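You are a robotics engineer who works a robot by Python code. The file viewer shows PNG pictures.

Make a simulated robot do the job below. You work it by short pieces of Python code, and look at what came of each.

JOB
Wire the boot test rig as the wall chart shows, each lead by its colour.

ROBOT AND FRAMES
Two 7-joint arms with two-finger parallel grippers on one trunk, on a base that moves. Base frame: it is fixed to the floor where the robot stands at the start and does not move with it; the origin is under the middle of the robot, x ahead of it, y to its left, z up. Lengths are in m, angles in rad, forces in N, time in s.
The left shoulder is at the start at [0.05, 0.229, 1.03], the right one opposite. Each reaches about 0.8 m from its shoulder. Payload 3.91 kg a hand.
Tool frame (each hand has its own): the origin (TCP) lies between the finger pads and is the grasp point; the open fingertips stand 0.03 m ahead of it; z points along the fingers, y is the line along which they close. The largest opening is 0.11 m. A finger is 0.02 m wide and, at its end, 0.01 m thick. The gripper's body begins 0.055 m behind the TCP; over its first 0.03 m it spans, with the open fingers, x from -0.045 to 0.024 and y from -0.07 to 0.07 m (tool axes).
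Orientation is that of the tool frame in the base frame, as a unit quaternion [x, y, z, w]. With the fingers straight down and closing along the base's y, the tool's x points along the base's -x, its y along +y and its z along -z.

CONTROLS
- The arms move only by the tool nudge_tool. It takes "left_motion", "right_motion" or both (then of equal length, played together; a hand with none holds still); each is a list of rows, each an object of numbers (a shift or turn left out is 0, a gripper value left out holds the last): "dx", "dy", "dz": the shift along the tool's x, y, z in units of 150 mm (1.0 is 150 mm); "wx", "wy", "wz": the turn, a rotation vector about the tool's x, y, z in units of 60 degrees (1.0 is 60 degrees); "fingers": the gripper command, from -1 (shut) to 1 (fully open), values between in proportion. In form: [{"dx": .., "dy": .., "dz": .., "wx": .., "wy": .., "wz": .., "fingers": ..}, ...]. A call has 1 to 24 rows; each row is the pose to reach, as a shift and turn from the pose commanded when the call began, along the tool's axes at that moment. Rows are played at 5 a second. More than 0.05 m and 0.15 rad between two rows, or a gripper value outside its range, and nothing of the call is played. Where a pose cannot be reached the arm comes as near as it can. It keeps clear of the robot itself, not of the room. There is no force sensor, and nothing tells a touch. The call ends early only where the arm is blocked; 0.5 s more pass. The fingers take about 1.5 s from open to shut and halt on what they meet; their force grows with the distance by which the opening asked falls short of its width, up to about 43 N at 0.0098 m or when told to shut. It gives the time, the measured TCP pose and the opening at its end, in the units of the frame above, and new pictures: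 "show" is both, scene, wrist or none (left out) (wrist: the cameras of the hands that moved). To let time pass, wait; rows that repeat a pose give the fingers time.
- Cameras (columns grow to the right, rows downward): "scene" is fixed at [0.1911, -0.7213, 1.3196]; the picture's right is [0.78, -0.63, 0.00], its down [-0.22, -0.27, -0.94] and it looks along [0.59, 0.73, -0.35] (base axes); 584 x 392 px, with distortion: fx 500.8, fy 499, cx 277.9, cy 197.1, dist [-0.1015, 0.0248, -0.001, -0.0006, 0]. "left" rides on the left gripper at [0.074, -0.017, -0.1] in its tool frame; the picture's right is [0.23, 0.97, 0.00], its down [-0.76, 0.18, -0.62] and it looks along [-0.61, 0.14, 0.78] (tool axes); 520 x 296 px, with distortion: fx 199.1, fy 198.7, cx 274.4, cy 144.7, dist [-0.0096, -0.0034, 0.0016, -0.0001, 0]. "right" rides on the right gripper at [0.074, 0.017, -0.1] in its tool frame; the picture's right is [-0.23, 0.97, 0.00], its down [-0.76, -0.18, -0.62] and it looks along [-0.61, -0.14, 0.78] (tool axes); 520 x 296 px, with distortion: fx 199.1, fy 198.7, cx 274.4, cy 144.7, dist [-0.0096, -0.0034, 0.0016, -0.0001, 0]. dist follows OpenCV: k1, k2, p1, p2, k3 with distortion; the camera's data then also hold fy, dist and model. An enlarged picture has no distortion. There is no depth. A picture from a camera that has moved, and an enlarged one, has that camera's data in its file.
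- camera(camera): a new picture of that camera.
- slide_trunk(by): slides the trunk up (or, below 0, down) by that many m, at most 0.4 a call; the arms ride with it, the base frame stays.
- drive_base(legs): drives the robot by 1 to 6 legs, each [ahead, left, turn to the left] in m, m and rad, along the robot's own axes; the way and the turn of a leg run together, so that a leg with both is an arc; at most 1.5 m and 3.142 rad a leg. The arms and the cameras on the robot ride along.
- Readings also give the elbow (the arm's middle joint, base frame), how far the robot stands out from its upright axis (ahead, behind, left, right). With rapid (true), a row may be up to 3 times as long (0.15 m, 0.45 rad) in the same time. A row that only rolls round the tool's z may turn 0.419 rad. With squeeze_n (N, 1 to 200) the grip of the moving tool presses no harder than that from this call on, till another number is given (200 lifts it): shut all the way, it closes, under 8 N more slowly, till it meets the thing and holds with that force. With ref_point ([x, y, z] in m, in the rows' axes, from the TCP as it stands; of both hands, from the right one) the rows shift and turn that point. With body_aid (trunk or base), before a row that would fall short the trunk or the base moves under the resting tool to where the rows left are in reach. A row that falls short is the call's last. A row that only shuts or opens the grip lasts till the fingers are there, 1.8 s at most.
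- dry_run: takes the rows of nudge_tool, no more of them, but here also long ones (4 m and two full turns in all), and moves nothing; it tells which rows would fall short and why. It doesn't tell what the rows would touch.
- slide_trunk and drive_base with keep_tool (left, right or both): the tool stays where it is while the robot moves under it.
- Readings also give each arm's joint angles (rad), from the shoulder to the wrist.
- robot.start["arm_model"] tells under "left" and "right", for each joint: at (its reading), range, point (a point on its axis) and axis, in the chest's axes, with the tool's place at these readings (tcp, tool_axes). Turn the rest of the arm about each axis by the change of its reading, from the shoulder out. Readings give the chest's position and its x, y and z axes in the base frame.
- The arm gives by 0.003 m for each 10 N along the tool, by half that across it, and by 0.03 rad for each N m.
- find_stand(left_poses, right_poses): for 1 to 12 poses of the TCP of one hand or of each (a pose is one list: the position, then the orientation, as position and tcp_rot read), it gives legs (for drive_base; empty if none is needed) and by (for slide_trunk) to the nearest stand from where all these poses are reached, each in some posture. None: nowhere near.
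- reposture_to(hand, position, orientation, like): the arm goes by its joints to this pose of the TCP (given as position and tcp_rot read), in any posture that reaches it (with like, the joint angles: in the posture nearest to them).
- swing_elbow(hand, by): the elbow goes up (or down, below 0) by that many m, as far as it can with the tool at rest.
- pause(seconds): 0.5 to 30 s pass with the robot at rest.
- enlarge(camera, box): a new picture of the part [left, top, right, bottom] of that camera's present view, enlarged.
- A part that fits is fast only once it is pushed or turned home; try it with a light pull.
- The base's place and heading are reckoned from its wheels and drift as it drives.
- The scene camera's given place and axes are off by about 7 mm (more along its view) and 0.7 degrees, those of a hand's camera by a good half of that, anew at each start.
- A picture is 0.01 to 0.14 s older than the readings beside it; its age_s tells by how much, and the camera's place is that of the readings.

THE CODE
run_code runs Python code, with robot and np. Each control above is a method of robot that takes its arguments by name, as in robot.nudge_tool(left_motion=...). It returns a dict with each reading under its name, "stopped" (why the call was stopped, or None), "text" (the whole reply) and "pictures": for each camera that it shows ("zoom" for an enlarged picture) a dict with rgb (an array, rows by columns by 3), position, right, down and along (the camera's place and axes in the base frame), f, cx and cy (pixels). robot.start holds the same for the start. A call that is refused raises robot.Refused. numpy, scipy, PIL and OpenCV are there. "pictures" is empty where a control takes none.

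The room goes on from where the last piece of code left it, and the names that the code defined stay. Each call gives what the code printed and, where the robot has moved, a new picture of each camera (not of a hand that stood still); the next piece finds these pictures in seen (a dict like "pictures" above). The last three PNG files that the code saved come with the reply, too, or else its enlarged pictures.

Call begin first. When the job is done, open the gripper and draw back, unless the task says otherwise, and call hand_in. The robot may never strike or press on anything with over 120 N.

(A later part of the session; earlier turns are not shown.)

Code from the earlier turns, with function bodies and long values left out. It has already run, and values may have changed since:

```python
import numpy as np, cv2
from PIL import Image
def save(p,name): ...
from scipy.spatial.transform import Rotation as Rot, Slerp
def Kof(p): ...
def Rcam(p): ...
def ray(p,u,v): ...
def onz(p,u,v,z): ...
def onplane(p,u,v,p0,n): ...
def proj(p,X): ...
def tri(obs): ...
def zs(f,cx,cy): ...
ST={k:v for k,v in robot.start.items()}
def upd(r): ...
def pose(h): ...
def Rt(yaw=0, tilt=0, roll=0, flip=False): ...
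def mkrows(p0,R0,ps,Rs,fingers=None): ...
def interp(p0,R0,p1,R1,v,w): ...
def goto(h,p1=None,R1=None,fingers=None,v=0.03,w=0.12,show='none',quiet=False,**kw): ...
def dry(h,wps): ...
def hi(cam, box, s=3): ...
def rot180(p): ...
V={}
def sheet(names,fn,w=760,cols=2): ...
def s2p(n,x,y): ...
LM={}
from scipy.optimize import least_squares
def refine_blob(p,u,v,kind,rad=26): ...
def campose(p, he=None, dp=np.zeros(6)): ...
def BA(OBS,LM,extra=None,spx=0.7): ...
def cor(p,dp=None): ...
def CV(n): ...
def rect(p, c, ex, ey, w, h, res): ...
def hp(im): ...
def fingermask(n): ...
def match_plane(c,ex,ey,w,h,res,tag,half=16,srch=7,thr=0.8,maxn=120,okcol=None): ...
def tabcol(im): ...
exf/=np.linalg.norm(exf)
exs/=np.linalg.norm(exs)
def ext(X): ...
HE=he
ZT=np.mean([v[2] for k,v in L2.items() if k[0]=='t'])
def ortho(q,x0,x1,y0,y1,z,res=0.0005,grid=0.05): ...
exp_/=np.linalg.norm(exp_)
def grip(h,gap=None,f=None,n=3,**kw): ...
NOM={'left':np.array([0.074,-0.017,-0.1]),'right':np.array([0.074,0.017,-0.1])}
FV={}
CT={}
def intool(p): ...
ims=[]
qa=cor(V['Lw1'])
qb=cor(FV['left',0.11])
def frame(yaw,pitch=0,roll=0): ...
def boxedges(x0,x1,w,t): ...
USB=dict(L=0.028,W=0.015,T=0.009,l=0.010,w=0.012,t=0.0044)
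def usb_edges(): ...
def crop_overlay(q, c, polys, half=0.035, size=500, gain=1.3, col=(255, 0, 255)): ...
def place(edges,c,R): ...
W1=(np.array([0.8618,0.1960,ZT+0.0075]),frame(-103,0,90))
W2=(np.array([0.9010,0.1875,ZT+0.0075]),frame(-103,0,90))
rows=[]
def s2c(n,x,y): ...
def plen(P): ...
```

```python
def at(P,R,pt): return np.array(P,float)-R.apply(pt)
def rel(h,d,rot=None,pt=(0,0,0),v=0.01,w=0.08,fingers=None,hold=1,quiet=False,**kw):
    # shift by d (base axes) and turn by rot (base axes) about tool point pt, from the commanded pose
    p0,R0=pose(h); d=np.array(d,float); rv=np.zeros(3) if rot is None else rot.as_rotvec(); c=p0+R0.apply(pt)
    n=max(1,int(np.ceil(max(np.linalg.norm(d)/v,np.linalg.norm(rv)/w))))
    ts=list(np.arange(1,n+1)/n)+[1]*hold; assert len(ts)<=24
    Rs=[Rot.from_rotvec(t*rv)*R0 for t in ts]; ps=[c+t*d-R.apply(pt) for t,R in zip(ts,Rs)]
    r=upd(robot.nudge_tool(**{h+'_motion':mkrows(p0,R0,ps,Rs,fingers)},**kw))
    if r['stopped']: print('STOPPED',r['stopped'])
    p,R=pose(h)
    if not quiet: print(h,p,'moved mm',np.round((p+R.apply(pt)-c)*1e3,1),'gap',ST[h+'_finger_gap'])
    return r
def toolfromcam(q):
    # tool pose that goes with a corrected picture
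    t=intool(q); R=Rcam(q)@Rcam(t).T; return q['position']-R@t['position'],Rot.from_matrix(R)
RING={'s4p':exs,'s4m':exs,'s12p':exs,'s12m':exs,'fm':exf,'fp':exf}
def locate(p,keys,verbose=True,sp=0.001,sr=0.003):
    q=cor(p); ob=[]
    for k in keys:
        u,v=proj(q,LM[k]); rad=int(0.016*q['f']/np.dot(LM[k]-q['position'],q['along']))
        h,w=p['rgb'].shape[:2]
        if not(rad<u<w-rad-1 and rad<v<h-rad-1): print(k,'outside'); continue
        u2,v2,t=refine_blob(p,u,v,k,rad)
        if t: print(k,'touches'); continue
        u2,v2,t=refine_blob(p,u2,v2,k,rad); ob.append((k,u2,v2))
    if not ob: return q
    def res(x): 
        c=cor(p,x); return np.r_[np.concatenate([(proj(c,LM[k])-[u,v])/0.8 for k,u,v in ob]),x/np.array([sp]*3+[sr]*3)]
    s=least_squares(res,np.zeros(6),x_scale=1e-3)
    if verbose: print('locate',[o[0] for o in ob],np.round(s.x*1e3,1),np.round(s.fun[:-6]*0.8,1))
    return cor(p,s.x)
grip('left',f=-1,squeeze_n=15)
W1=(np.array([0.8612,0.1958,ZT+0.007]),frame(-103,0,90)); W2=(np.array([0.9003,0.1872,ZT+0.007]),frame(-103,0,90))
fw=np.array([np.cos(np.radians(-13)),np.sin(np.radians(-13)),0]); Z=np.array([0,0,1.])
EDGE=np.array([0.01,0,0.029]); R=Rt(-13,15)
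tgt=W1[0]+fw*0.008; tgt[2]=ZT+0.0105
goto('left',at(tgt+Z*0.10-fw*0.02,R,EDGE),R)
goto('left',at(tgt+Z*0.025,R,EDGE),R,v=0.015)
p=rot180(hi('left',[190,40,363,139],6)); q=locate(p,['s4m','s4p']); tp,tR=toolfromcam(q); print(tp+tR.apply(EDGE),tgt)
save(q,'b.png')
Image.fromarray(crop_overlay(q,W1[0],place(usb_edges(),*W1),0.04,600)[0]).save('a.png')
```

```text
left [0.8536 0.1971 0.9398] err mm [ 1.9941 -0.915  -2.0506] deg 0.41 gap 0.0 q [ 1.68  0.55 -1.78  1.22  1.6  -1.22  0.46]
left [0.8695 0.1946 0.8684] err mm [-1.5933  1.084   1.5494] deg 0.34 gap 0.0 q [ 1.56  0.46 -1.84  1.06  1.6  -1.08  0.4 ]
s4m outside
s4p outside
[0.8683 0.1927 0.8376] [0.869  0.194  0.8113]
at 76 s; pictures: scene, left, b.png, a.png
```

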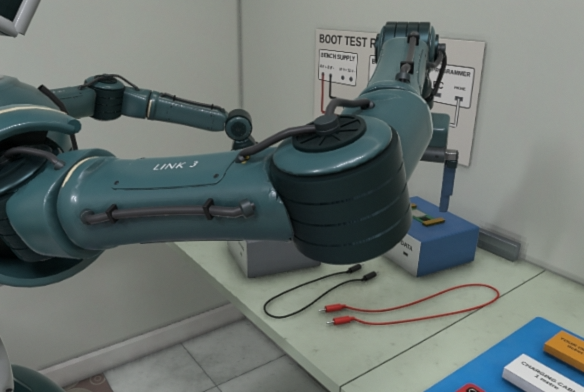

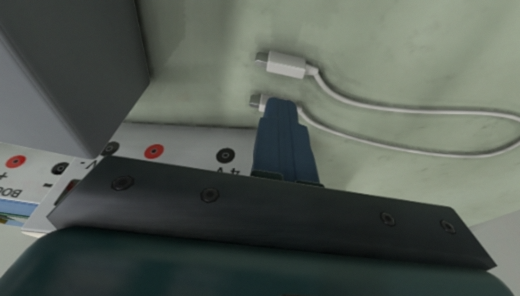

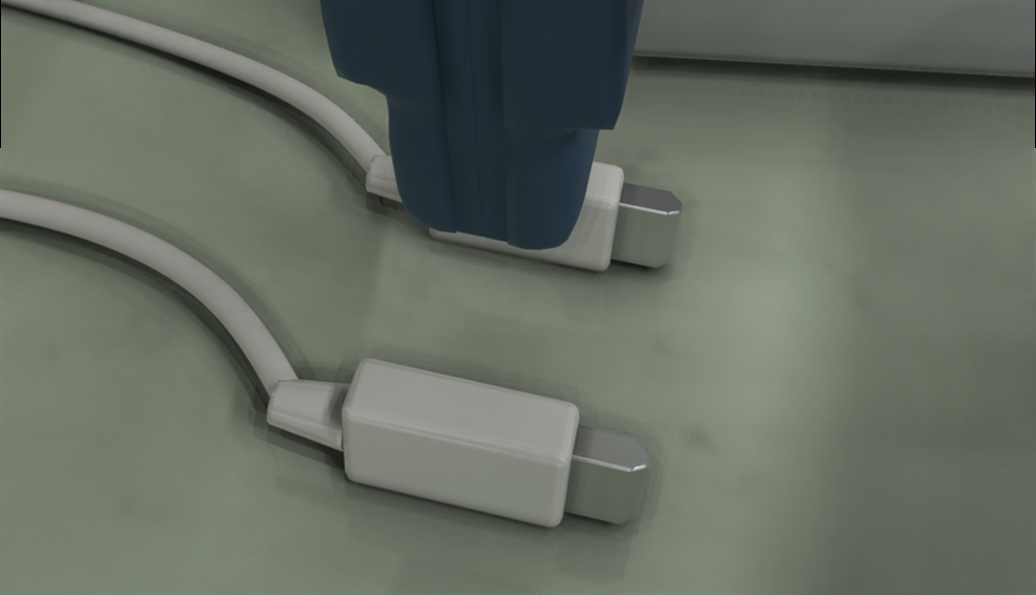

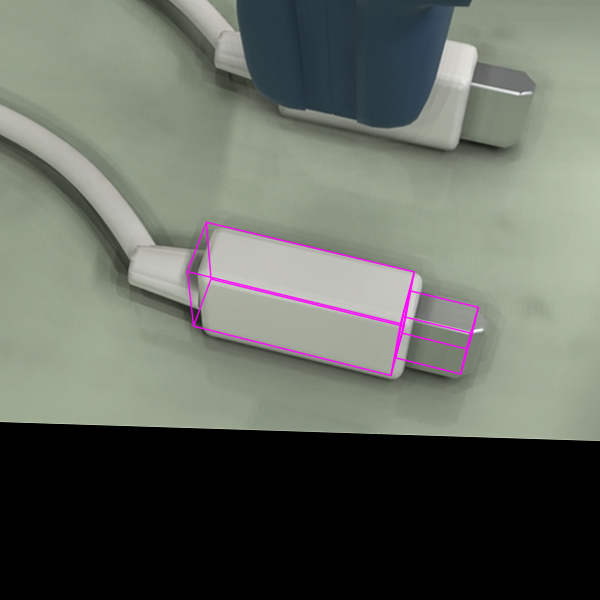

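```python
rel('left',[0.0005,0.0005,-0.026],v=0.006)
p=rot180(hi('left',[235,60,321,159],6)); q=cor(p); tp,tR=toolfromcam(q); print(tp+tR.apply(EDGE),tgt)
i1=crop_overlay(q,W1[0],place(usb_edges(),*W1),0.03,500)[0]
rel('left',-fw*0.013+Z*0.0005,v=0.002)
p=rot180(hi('left',[235,60,321,159],6)); q=cor(p)
i2=crop_overlay(q,W1[0],[],0.03,500)[0]
Image.fromarray(np.hstack([i1,i2])).save('a.png')
```

```text
left [0.8702 0.1939 0.841 ] moved mm [  0.7  -0.7 -27.4] gap 0.0
[0.8682 0.1949 0.811 ] [0.869  0.194  0.8113]
left [0.8566 0.1975 0.8407] moved mm [-13.6   3.6  -0.3] gap 0.0
at 79 s; pictures: scene, left, a.png
```

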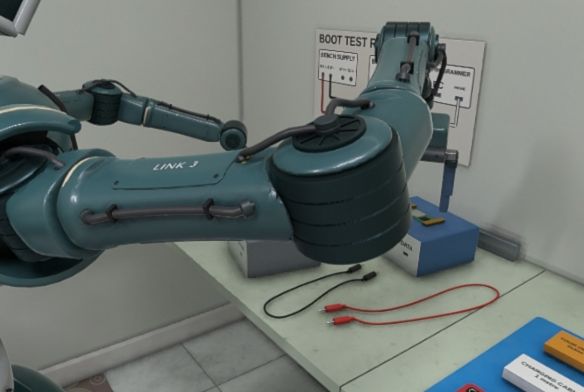

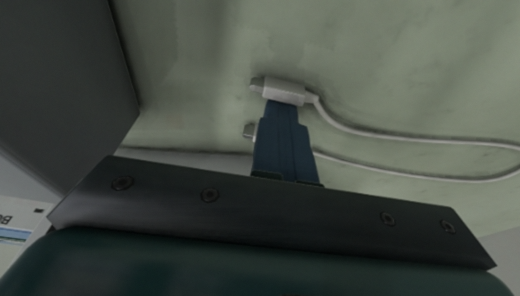

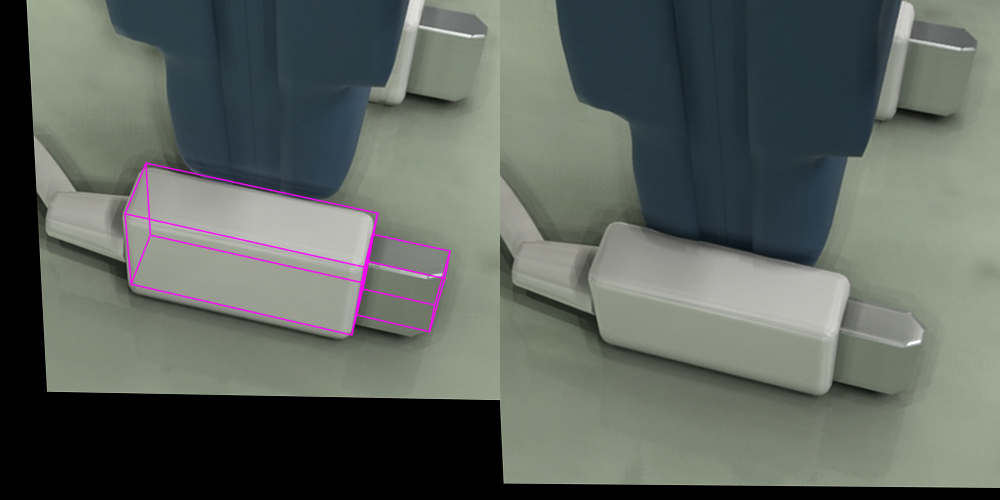

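```python
rel('left',fw*0.004,v=0.002)
rel('left',Z*0.02,v=0.005)
p=rot180(hi('left',[190,30,363,129],6)); q=cor(p)
c=W1[0]-fw*0.007
i1=crop_overlay(q,c,place(usb_edges(),c,W1[1]),0.03,500)[0]
i2=crop_overlay(q,c,[],0.03,500)[0]
Image.fromarray(np.hstack([i1,i2])).save('a.png')
```

```text
left [0.8611 0.1981 0.8417] moved mm [4.5 0.6 1. ] gap 0.0
left [0.8612 0.1982 0.8612] moved mm [ 0.1  0.1 19.5] gap 0.0
at 81 s; pictures: scene, left, a.png
```

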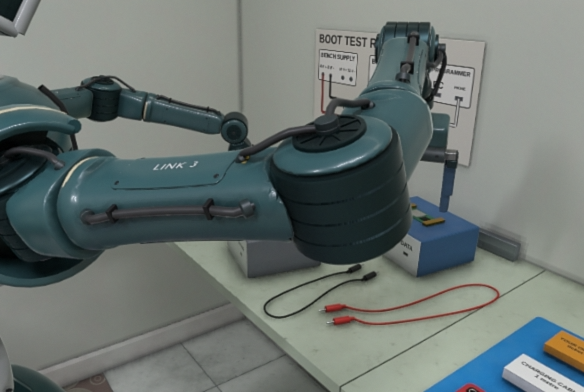

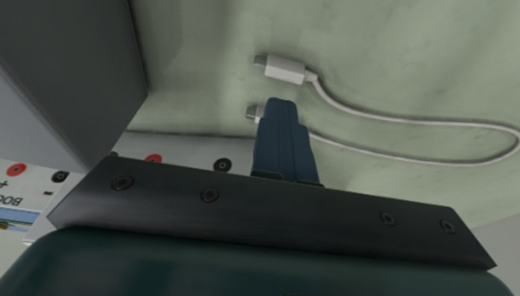

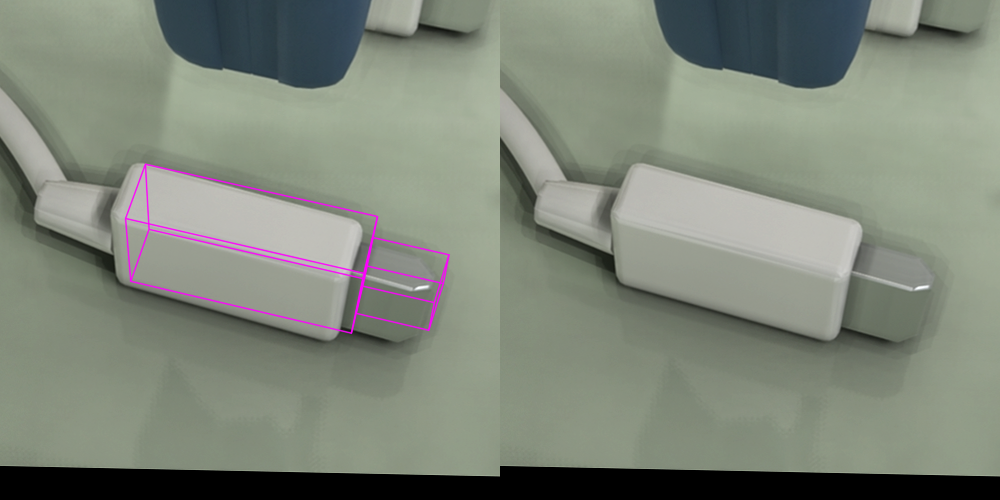

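```python
W1=(W1[0]-fw*0.007+np.array([0.0003,0.0012,0]),frame(-104,0,90))
rel('left',Z*0.10-fw*0.04,v=0.02)
grip('left',0.035,squeeze_n=200)
GP=np.array([0,0,0.024])
def P7(P,R): return list(map(float,at(P,R,GP)))+list(map(float,R.as_quat()))
def hd(y): return np.array([np.cos(np.radians(y)),np.sin(np.radians(y)),0])
YAW=dict(s=np.degrees(np.arctan2(exs[1],exs[0]))+90,f=np.degrees(np.arctan2(exf[1],exf[0]))+90,p=np.degrees(np.arctan2(exp_[1],exp_[0]))+90); print(YAW)
rp=[P7(LM['s4p']-hd(YAW['s'])*0.01,Rt(YAW['s'],20)),P7(LM['fm']-hd(YAW['f'])*0.01,Rt(YAW['f'],20)),P7(LM['data']-hd(YAW['f'])*0.01,Rt(YAW['f'],20)),P7(LM['phone']-hd(YAW['p'])*0.05,Rt(YAW['p'],20)),
    P7([0.738,-0.197,0.807],Rt(158,20)),P7([0.722,-0.233,0.807],Rt(158,20)),P7([0.72,0.08,0.97],Rt(0,20,45)),P7([0.88,0.186,0.97],Rt(0,20))]
lp=[P7(W2[0],Rt(-103,0)),P7([0.72,0.08,0.97],Rt(0,-5,-45))]
print(Rt(0,20,45).as_matrix())
r=robot.find_stand(left_poses=lp,right_poses=rp); print(r['text'])
```

```text
left [0.8217 0.2053 0.9628] moved mm [-39.5   7.1 101.6] gap 0.0
{'s': np.float64(-1.586108790516235), 'f': np.float64(-13.60716251873778), 'p': np.float64(-19.058787107843344)}
[[-0.9397 -0.      0.342 ]
 [ 0.2418  0.7071  0.6645]
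 [-0.2418  0.7071 -0.6645]]
legs: [[0.15, 0.075, 0.0]]
by: 0.0
at 84 s; pictures: scene, left
```

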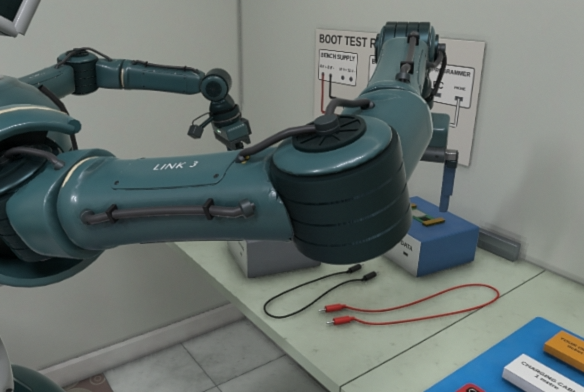

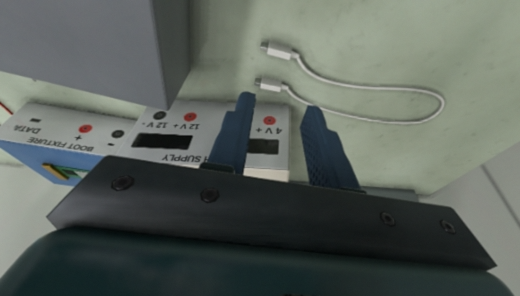

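```python
TIP={'left':np.array([0,0,0.029]),'right':np.array([0,0,0.029])}
R=Rt(-104,0)
tgt=W1[0]+hd(-104)*0.017; tgt[2]=ZT+0.003
goto('left',at(tgt+Z*0.14-fw*0.02,R,TIP['left']),R)
goto('left',at(tgt+Z*0.03,R,TIP['left']),R,v=0.015)
p=rot180(hi('left',[210,20,383,119],6)); q=cor(p); tp,tR=toolfromcam(q); print(tp+tR.apply(TIP['left']),pose('left')[0]+tR.apply(TIP['left']),tgt)
save(q,'b.png')
Image.fromarray(crop_overlay(q,W1[0],place(usb_edges(),*W1),0.035,700)[0]).save('a.png')
```

```text
left [0.8323 0.1873 0.9713] err mm [ 1.2207  0.7213 -1.4505] deg 0.27 gap 0.0349 q [ 1.7   0.42 -1.73  1.03  1.74 -1.54 -1.23]
left [0.8507 0.1831 0.8613] err mm [ 0.1333  1.0204 -1.4505] deg 0.34 gap 0.0349 q [ 1.51  0.31 -1.77  0.82  1.68 -1.37 -1.32]
[0.851  0.1814 0.8337] [0.8507 0.183  0.8323] [0.8506 0.1821 0.8038]
at 89 s; pictures: scene, left, b.png, a.png
```

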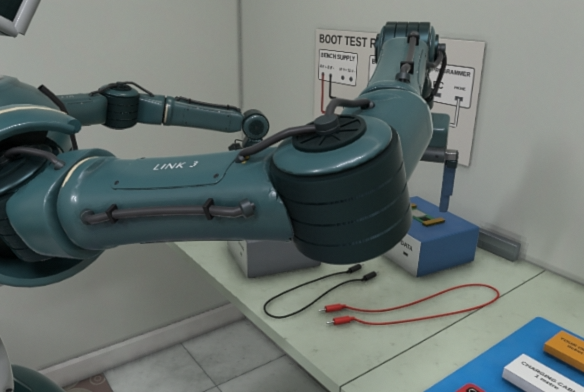

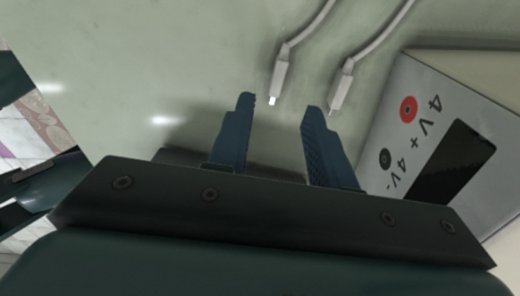

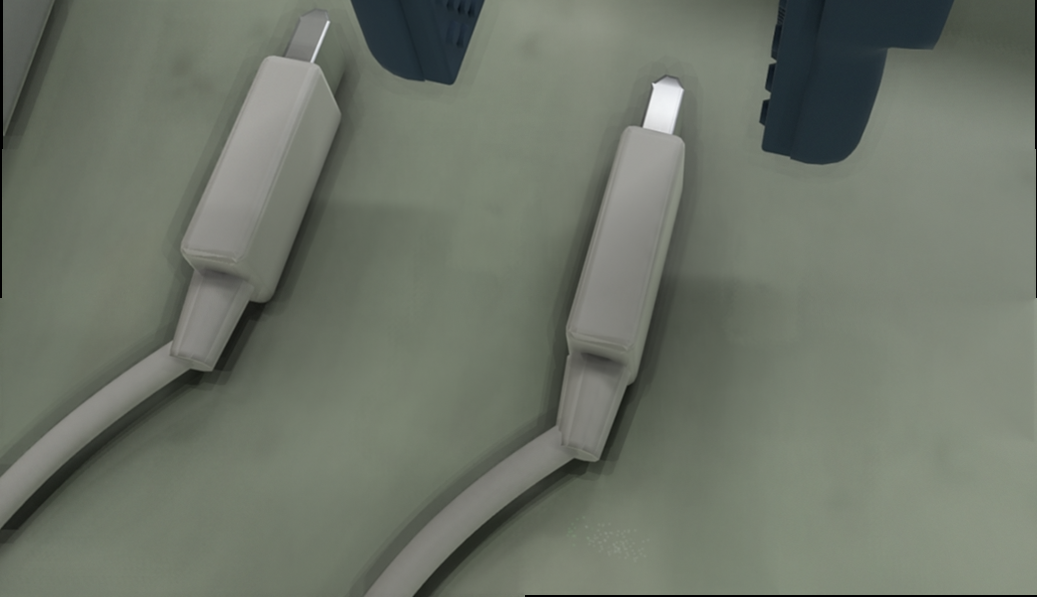

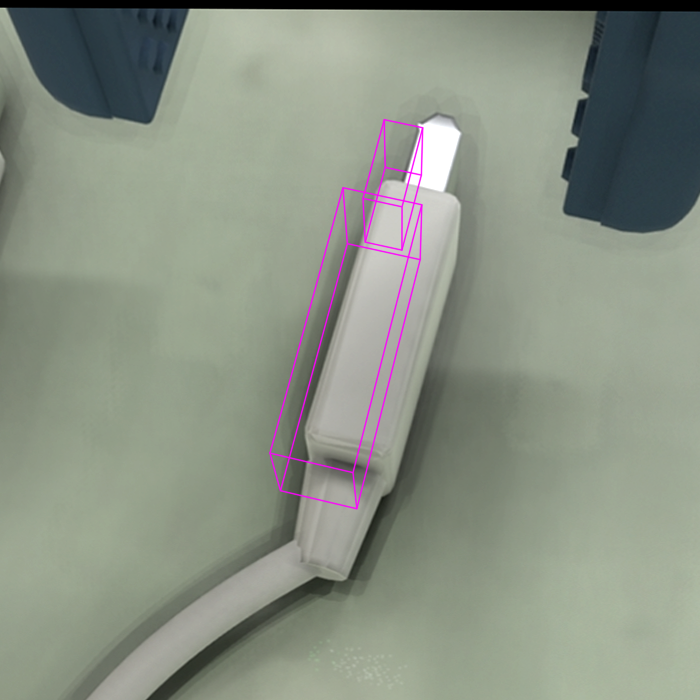

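```python
cs=np.array([onz(q,*uv,ZT+0.014) for uv in [(623,124),(686,137),(566,334),(637,347)]]); c=cs.mean(0); ax=cs[:2].mean(0)-cs[2:].mean(0)
yaw=np.degrees(np.arctan2(ax[1],ax[0])); print(c,yaw,np.linalg.norm(ax))
c[2]=ZT+0.007; W1=(c,frame(yaw,0,90))
tgt=c+hd(yaw)*0.017; tgt[2]=ZT+0.003
d=tgt-(tp+tR.apply(TIP['left'])); print(d)
rel('left',[d[0],d[1],-0.01],v=0.005)
rel('left',[0,0,-0.0195],v=0.005)
def finger_polys(tp,tR,gap,h='left'):
    z=TIP[h][2]; return [tR.apply(np.array([[0.01,s*gap/2,0.005],[0.01,s*gap/2,z],[-0.01,s*gap/2,z],[-0.01,s*gap/2,0.005]]))+tp for s in(-1,1)]
p=rot180(hi('left',[235,50,321,149],6)); q=cor(p); tp,tR=toolfromcam(q); print(tp+tR.apply(TIP['left']),tgt)
Image.fromarray(crop_overlay(q,W1[0],place(usb_edges(),*W1)+finger_polys(tp,tR,0.035),0.035,700)[0]).save('a.png')
```

```text
[0.851  0.1972 0.8148] -104.78525983802926 0.02730226151030133
[-0.0043 -0.0006 -0.0299]
left [0.8458 0.181  0.8517] moved mm [-4.9 -2.1 -9.6] gap 0.0349
left [0.8454 0.1819 0.8343] moved mm [ -0.4   0.9 -17.4] gap 0.0349
[0.8467 0.1802 0.8049] [0.8466 0.1808 0.8038]
at 91 s; pictures: scene, left, a.png
```

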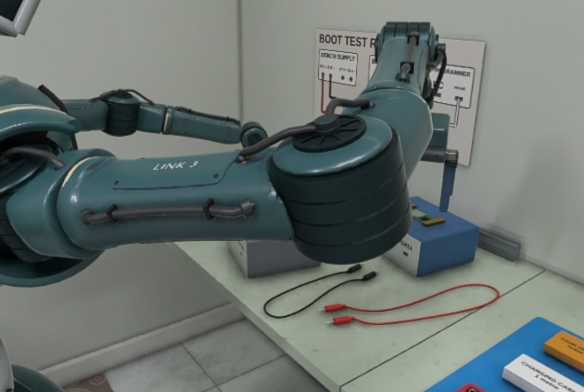

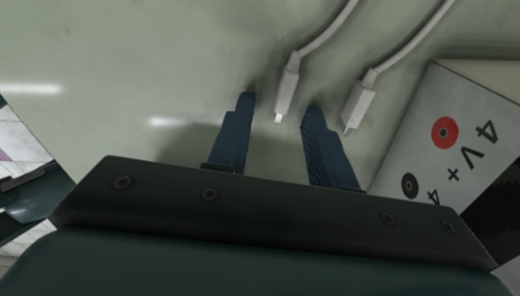

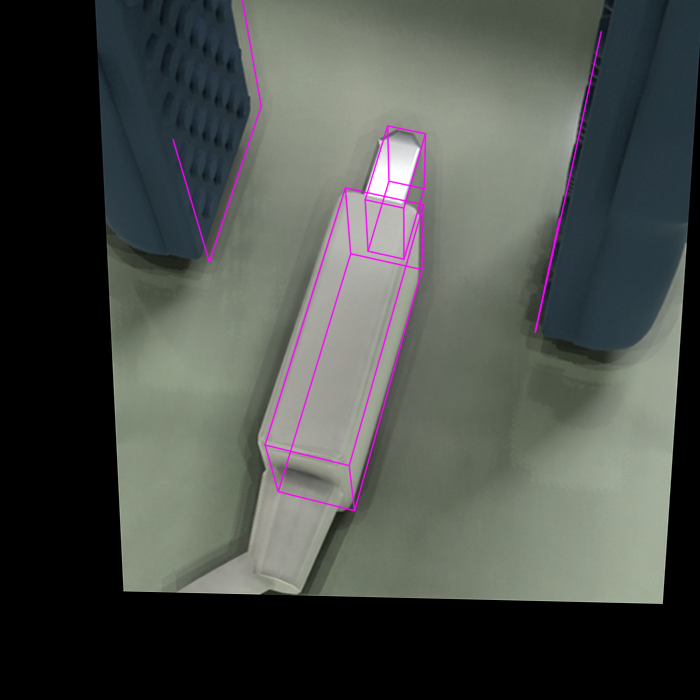

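```python
print(grip('left',0.014,n=2)); print(grip('left',f=-1,n=4,squeeze_n=30))
p=rot180(hi('left',[235,50,321,149],6)); q=cor(p); tp,tR=toolfromcam(q)
i1=crop_overlay(q,W1[0],place(usb_edges(),*W1),0.035,600)[0]
INH={'left':(tR.inv().apply(W1[0]-tp),tR.as_matrix().T@W1[1])}; print(INH)
rel('left',[-0.01,0,0.03],v=0.008)
p=rot180(hi('left',[235,50,321,149],6)); q=intool(p)
i2=crop_overlay(q,INH['left'][0],place(usb_edges(),*INH['left']),0.035,600)[0]
Image.fromarray(np.hstack([i1,i2])).save('a.png')
```

```text
0.014
0.0072
{'left': (array([ 0.0176, -0.    ,  0.026 ]), array([[-0.9999, -0.0052,  0.0124],
       [-0.0124,  0.0005, -0.9999],
       [ 0.0051, -1.    , -0.0006]]))}
left [0.8358 0.1829 0.864 ] moved mm [-9.6  1.  29.7] gap 0.0072
at 95 s; pictures: scene, left, a.png
```

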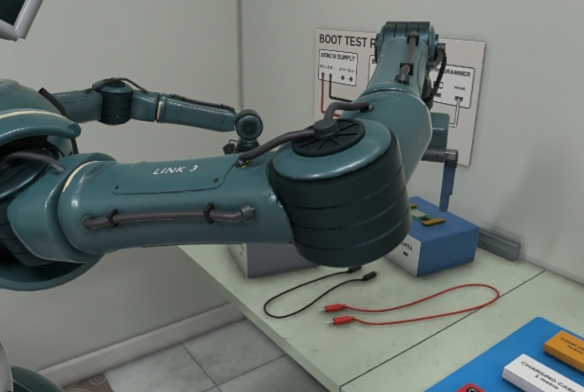

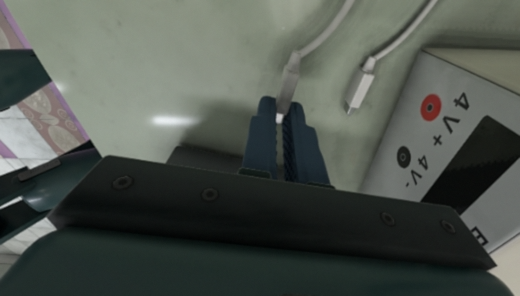

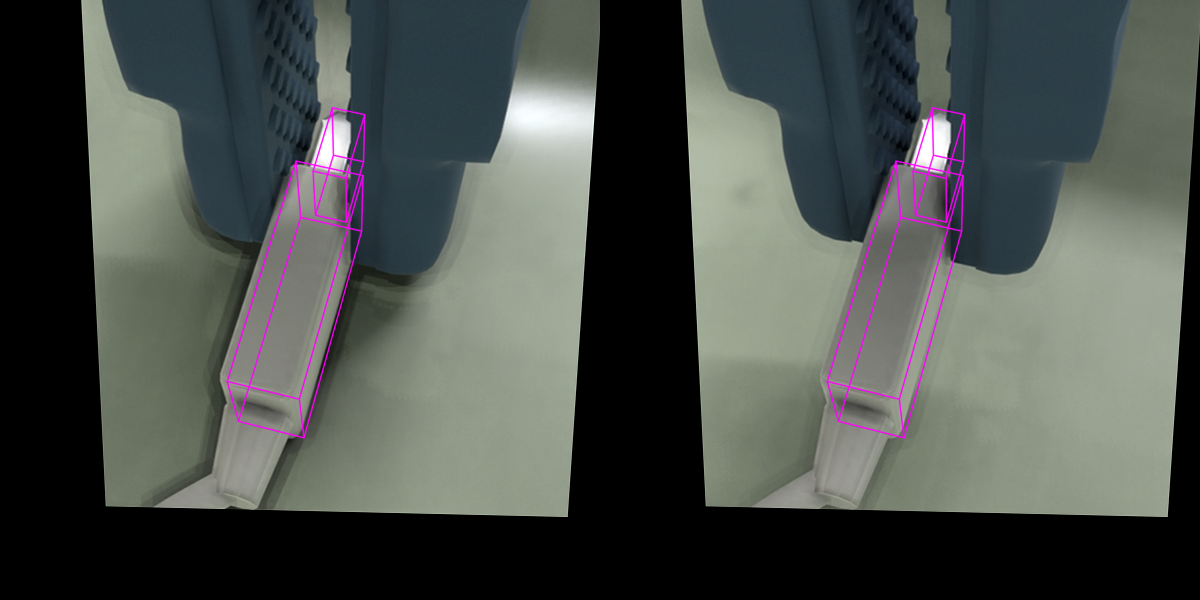

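```python
INH['left']=(np.array([0.0176,0,0.026]),np.array([[-1,0,0],[0,0,-1],[0,-1,0.]]))
HC=np.array([0.70,0.09,0.96]); HY=-10
pt=INH['left'][0]
R=Rt(-80,0); goto('left',at([0.78,0.20,0.92],R,pt),R,v=0.02)
R=Rt(HY,0); goto('left',at([0.72,0.17,0.96],R,pt),R,v=0.02)
R=Rt(HY,0,-45); dry('left',[(at(HC,R,pt),R)])
goto('left',at(HC,R,pt),R,v=0.02)
RG=np.array([-0.0071,0,0.0236])
R=Rt(HY,20,45); P=at(HC,R,RG)
dry('right',[(P-R.apply([0,0,0.12]),R),(P-R.apply([0,0,0.05]),R),(P,R)])
```

```text
left [0.7826 0.1804 0.9453] err mm [-0.4562 -2.2674 -0.7   ] deg 0.32 gap 0.0072 q [ 1.71  0.55 -1.77  1.34  1.72 -1.48 -0.62]
left [0.7382 0.1673 0.9866] err mm [0.8674 0.3562 0.6   ] deg 0.44 gap 0.0072 q [ 1.83  0.61 -1.81  1.57  1.78 -1.49  0.75]
every row is in reach
left [0.7194 0.1058 0.9781] err mm [-1.1251  0.7507 -0.2848] deg 0.32 gap 0.0072 q [ 1.51  0.78 -1.53  1.56  2.22 -1.15  0.44]
every row is in reach
at 102 s; pictures: scene, left
```

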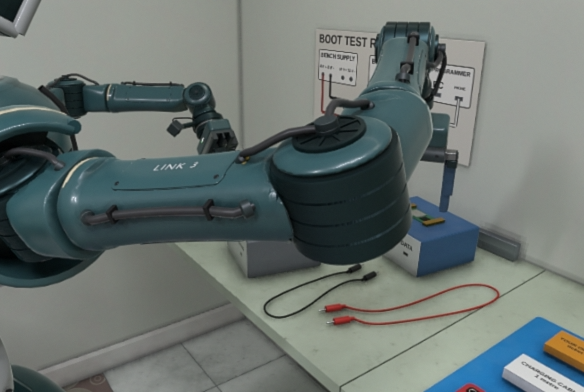

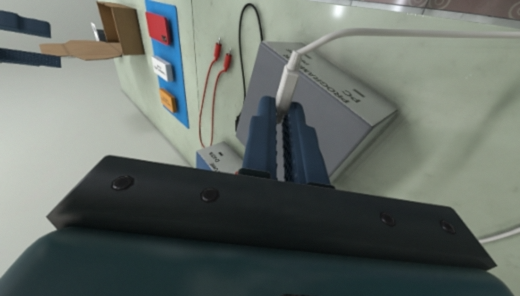

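```python
R=Rt(HY,20,45); P=at(HC,R,RG)
goto('right',P-R.apply([0,0,0.14]),R,fingers=0.034/0.11*2-1)
goto('right',P-R.apply([0,0,0.05]),R,v=0.015)
pl=rot180(hi('left',[150,0,323,148],4)); ql=cor(pl); tpl,tRl=toolfromcam(ql)
PW=(tpl+tRl.apply(INH['left'][0]),tRl.as_matrix()@INH['left'][1]); print(PW)
p=rot180(hi('right',[190,50,363,149],6)); q=cor(p); tp,tR=toolfromcam(q)
i1=crop_overlay(q,PW[0]-tR.apply([0,0,0.02]),place(usb_edges(),*PW)+finger_polys(tp,tR,ST['right_finger_gap'],'right')+finger_polys(tpl,tRl,0.0072),0.05,750)[0]
i2=crop_overlay(ql,PW[0]-tR.apply([0,0,0.025]),place(usb_edges(),*PW)+finger_polys(tp,tR,ST['right_finger_gap'],'right'),0.06,750)[0]
Image.fromarray(np.hstack([i1,i2])).save('a.png')
```

```text
right [ 0.6215 -0.0048  1.0682] err mm [ 1.7533 -0.3113  1.2109] deg 0.43 gap 0.0338 q [ 1.91  0.71 -1.68  2.32  1.19 -0.87  2.18]
right [0.6585 0.0474 1.0049] err mm [-1.9453 -1.6592 -2.2874] deg 0.20 gap 0.0338 q [ 1.75  0.51 -1.75  2.12  0.96 -0.82  2.24]
(array([0.7   , 0.0904, 0.96  ]), array([[ 0.9841,  0.1257, -0.1258],
       [-0.1779,  0.697 , -0.6947],
       [ 0.0003,  0.706 ,  0.7082]]))
at 106 s; pictures: scene, right, a.png
```

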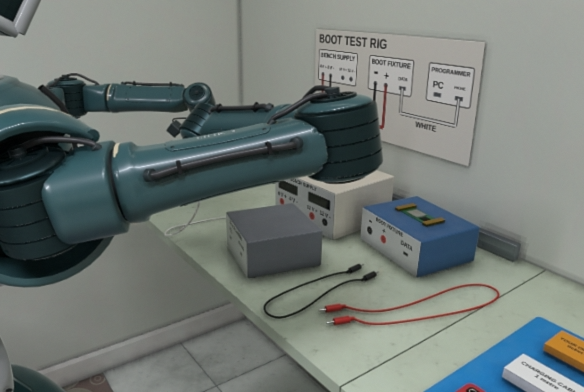

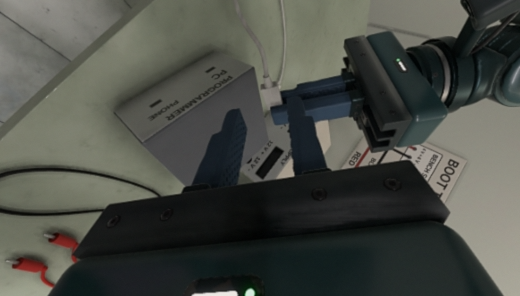

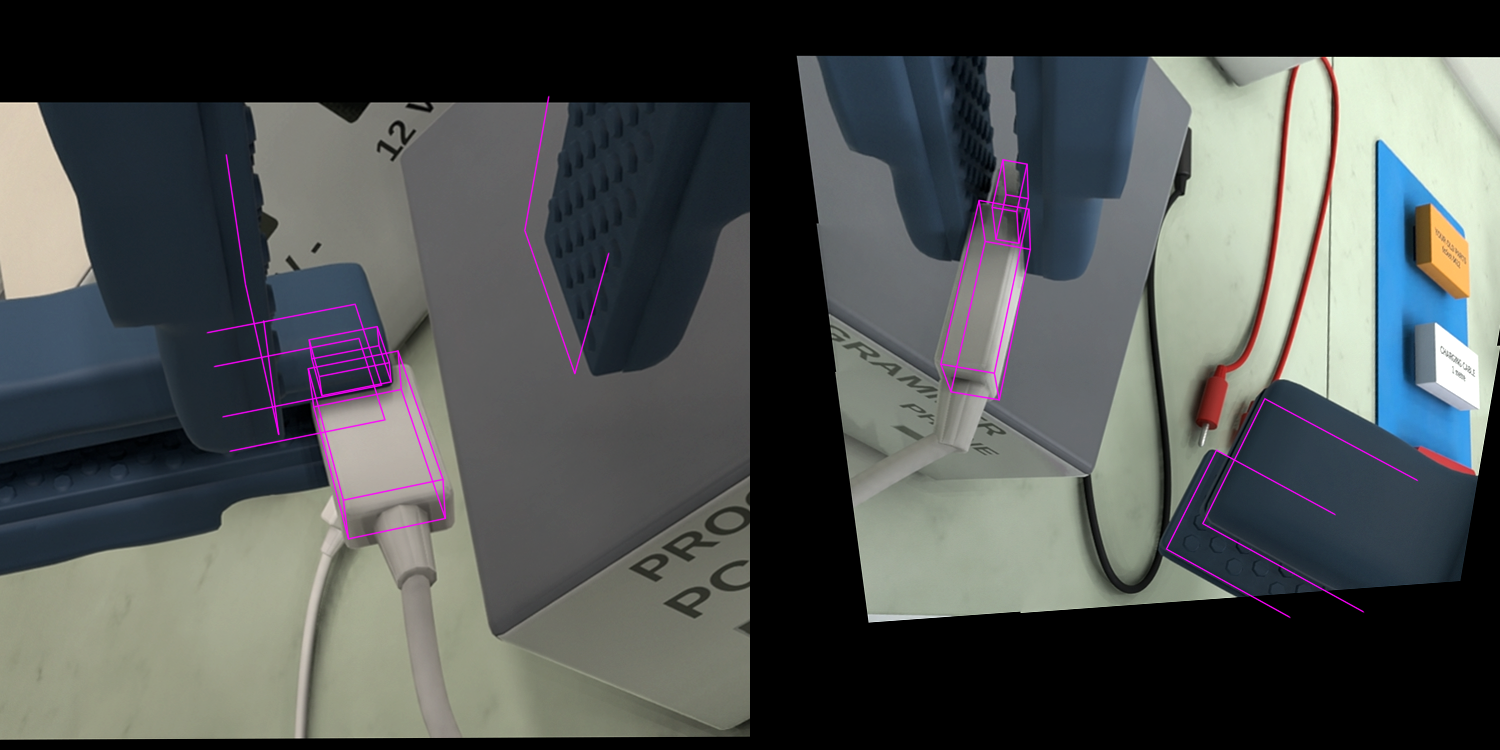

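```python
CT['right']=(CT['right'][0]+np.array([0,0.0011,0]),CT['right'][1])
tp,tR=toolfromcam(q)
d=PW[0]-(tp+tR.apply(RG)); print(tR.inv().apply(d))
d=d-PW[1][:,0]*0.0008
rel('right',d-tR.apply([0,0,0.016]),v=0.008)
def both_views(half=0.04):
    global PW,tp,tR,q,ql
    pl=rot180(hi('left',[200,30,330,128],4)); ql=cor(pl); tpl,tRl=toolfromcam(ql)
    PW=(tpl+tRl.apply(INH['left'][0]),tRl.as_matrix()@INH['left'][1])
    p=rot180(hi('right',[205,40,335,139],4)); q=cor(p); tp,tR=toolfromcam(q)
    print('plug in right tool',tR.inv().apply(PW[0]-tp))
    i1=crop_overlay(q,PW[0],place(usb_edges(),*PW),half,700,1.6)[0]
    i2=crop_overlay(ql,PW[0],place(usb_edges(),*PW)+finger_polys(tp,tR,ST['right_finger_gap'],'right'),half,700,1.6)[0]
    return np.hstack([i1,i2])
Image.fromarray(both_views()).save('a.png')
```

```text
[-0.0011  0.0028  0.0503]
right [0.6741 0.0699 0.9846] moved mm [ 15.6  22.5 -20.3] gap 0.0338
plug in right tool [-0.0091 -0.0006  0.0394]
at 108 s; pictures: scene, right, a.png
```

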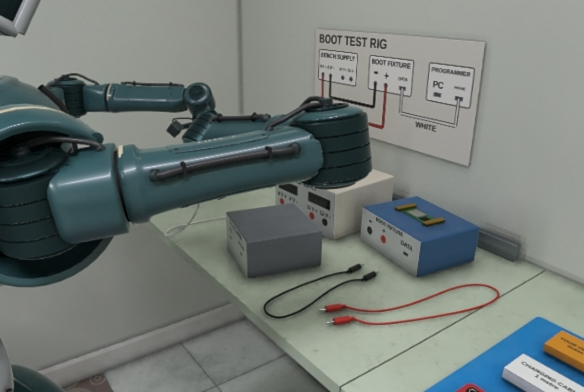

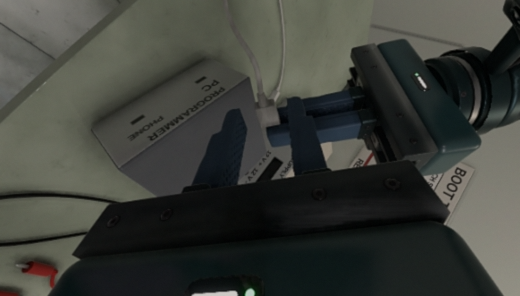

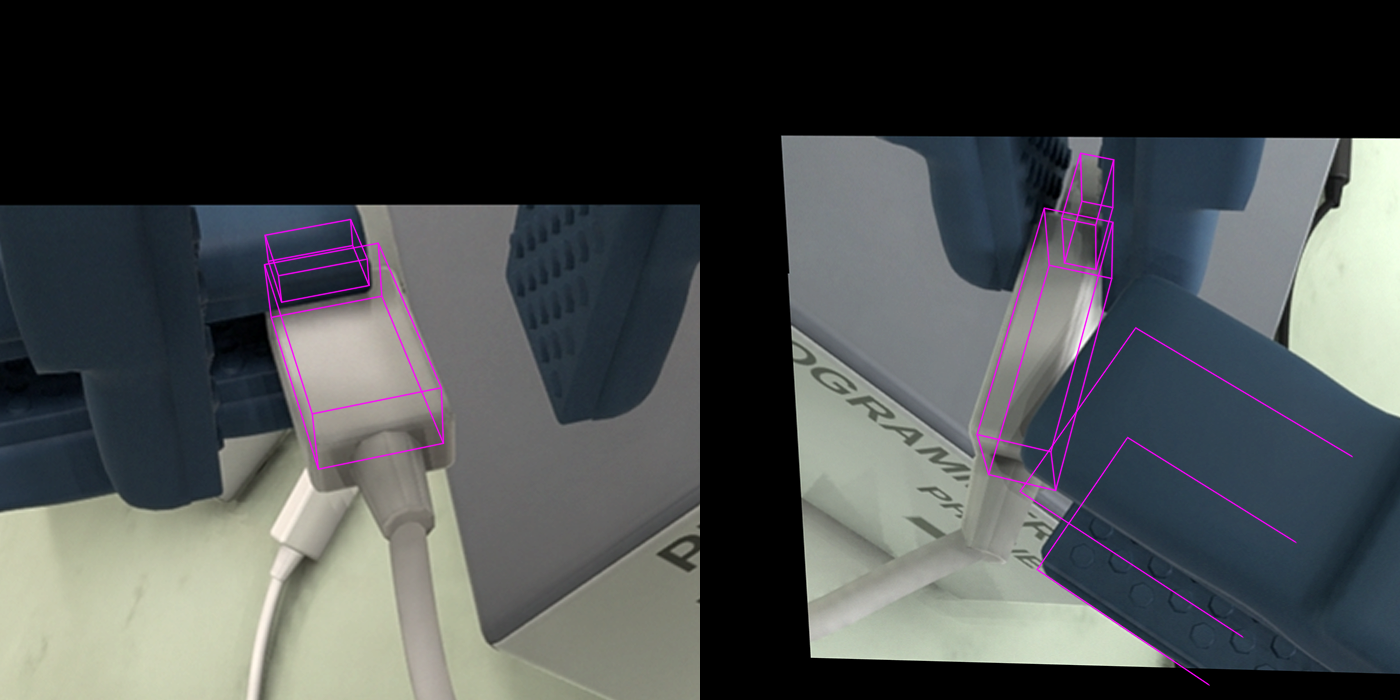

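```python
USB.update(W=0.016,T=0.0085); INH['left']=(np.array([0.0176,0.0003,0.0255]),INH['left'][1])
rel('right',tR.apply([0,-0.0003,0.0158]),v=0.004)
Image.fromarray(both_views()).save('a.png')
```

```text
right [0.6831 0.0798 0.974 ] moved mm [  9.    9.9 -10.6] gap 0.0338
plug in right tool [-0.009   0.0024  0.0243]
at 109 s; pictures: scene, right, a.png
```

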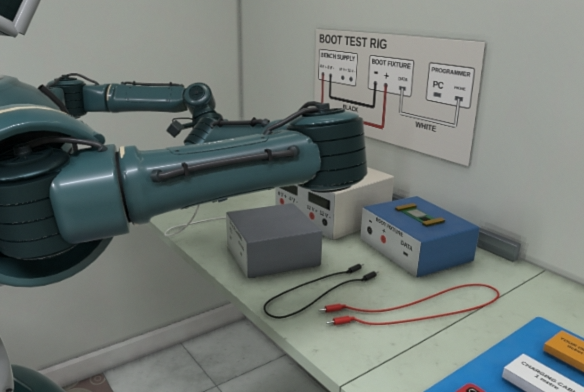

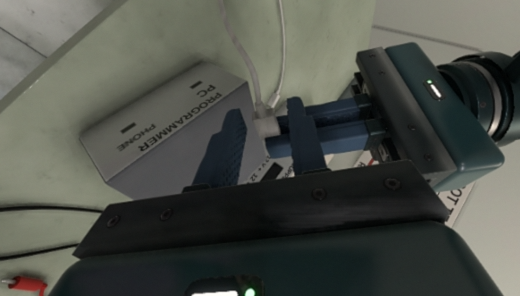

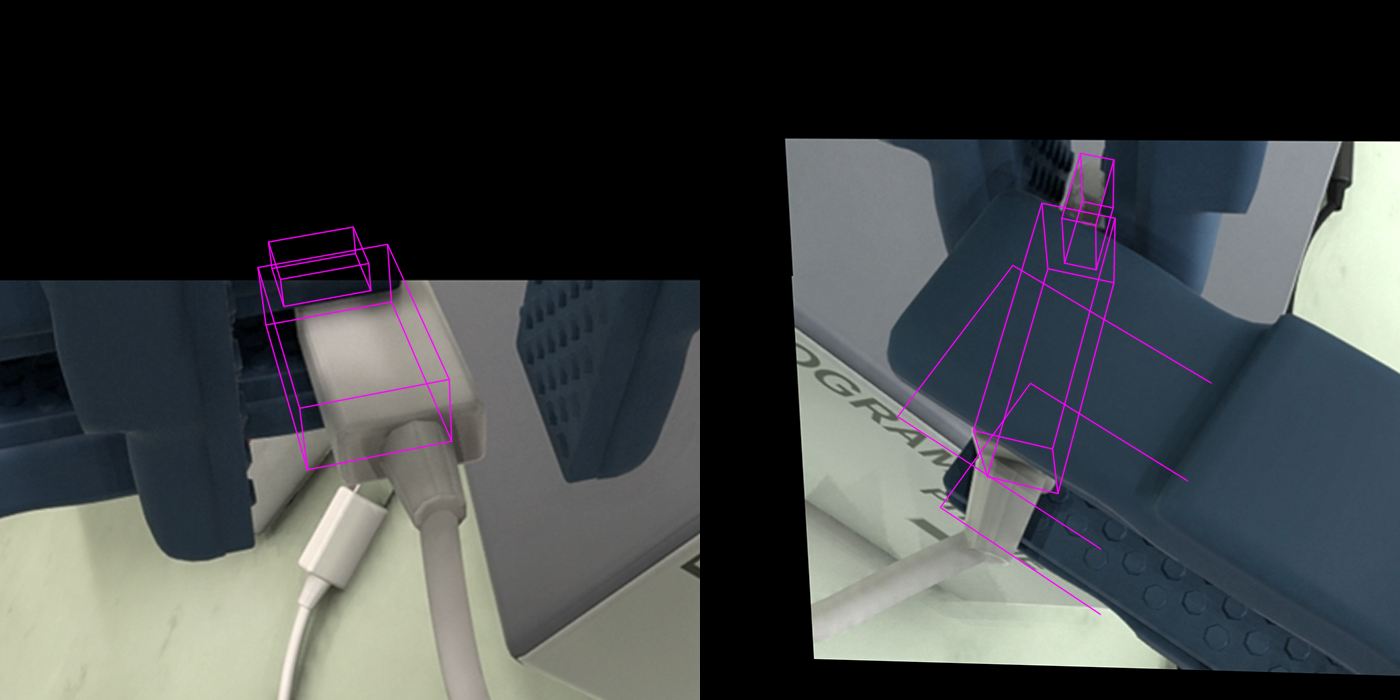

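```python
def inhandR(tilt):
    c,s=np.cos(np.radians(tilt)),np.sin(np.radians(tilt)); a=np.array([-c,0,s]); w=np.array([0,1.,0]); return np.array([a,w,np.cross(a,w)]).T
p=rot180(hi('right',[225,75,311,174],6)); qt=intool(p)
I3=Rot.identity()
im,v=crop_overlay(qt,RG,place(usb_edges(),RG,inhandR(20))+finger_polys(np.zeros(3),I3,ST['right_finger_gap'],'right'),0.03,900,1.6)
Image.fromarray(im).save('a.png')
```

```text
at 109 s; pictures: a.png
```

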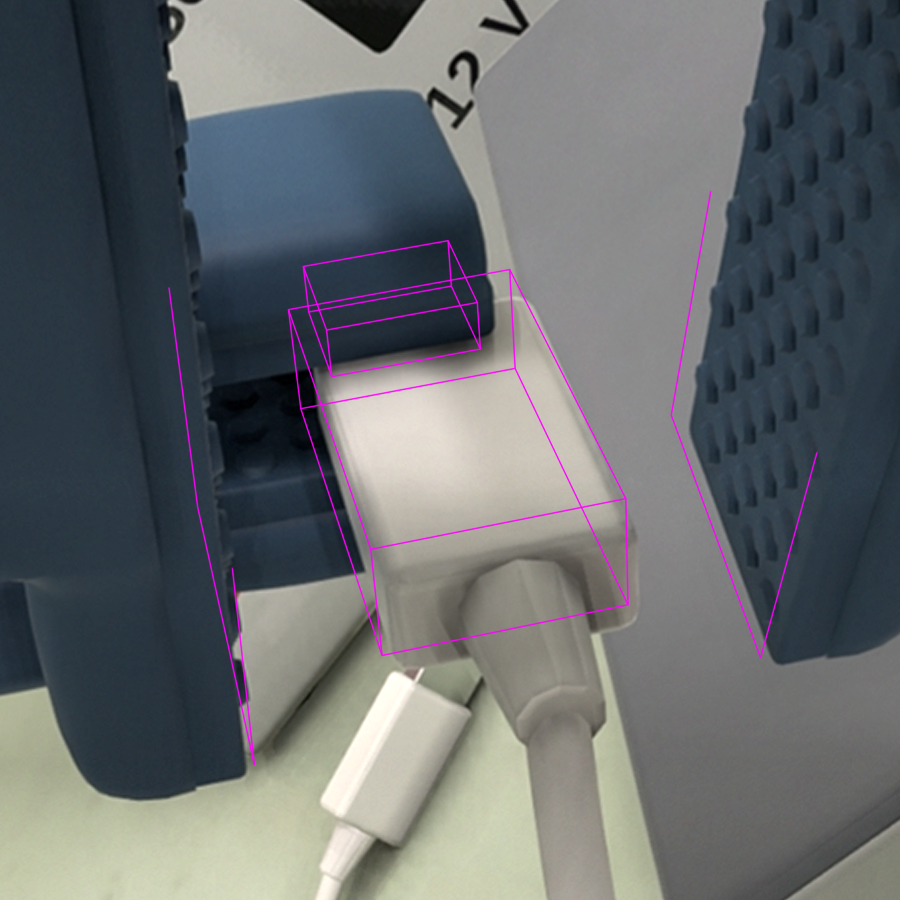

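```python
rel('right',-PW[1][:,0]*0.0015,v=0.004)
print(grip('right',0.021,n=2)); print(grip('right',f=-1,n=4,squeeze_n=200))
p=rot180(hi('right',[225,75,311,174],6)); qt=intool(p)
i1,v=crop_overlay(qt,RG,place(usb_edges(),RG,inhandR(20)),0.03,700,1.6)
Image.fromarray(i1).save('a.png')
```

```text
right [0.6819 0.0789 0.9745] moved mm [-1.2 -0.9  0.5] gap 0.0338
0.0206
0.0147
at 111 s; pictures: scene, right, a.png
```

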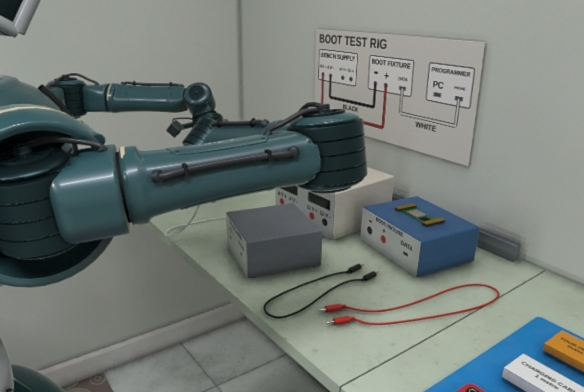

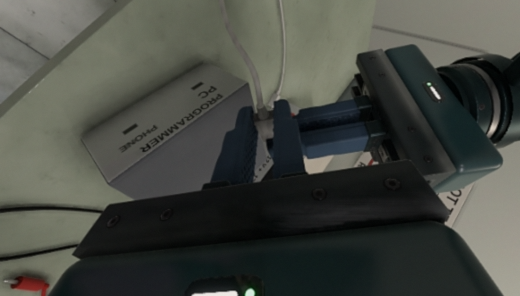

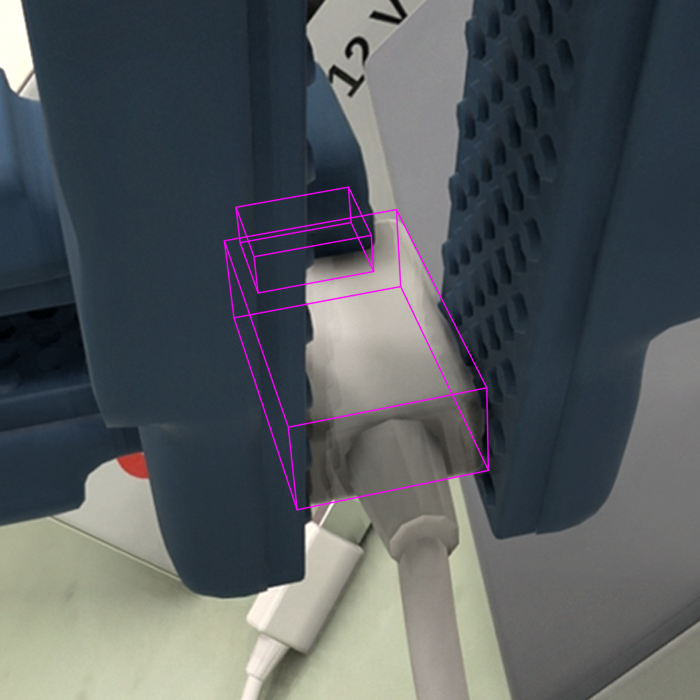

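```python
print(grip('left',0.02,n=3,squeeze_n=200))
_,Rl=pose('left')
rel('left',Rl.apply([-0.004,0,0]),v=0.004,hold=0)
rel('left',Rl.apply([-0.02,0,-0.04]),v=0.008)
print(grip('left',0.09,n=3))
p=rot180(hi('right',[225,75,311,174],6)); qt=intool(p); q=cor(p); tp,tR=toolfromcam(q); PW=(tp+tR.apply(RG),tR.as_matrix()@inhandR(20))
i1,v=crop_overlay(qt,RG,place(usb_edges(),RG,inhandR(20)),0.03,700,1.6)
pl=rot180(hi('left',[220,20,320,118],6)); ql=cor(pl)
i2,v2=crop_overlay(ql,PW[0],place(usb_edges(),*PW)+finger_polys(tp,tR,0.0147,'right'),0.035,700,1.6)
Image.fromarray(np.hstack([i1,i2])).save('a.png'); print(ST['right_finger_gap'])
```

```text
0.02
left [0.7231 0.1046 0.9775] moved mm [ 3.7 -0.8 -0.9] gap 0.02
left [0.7487 0.1277 1.0062] moved mm [25.6 23.1 28.7] gap 0.02
0.0903
0.0147
at 116 s; pictures: scene, left, a.png
```

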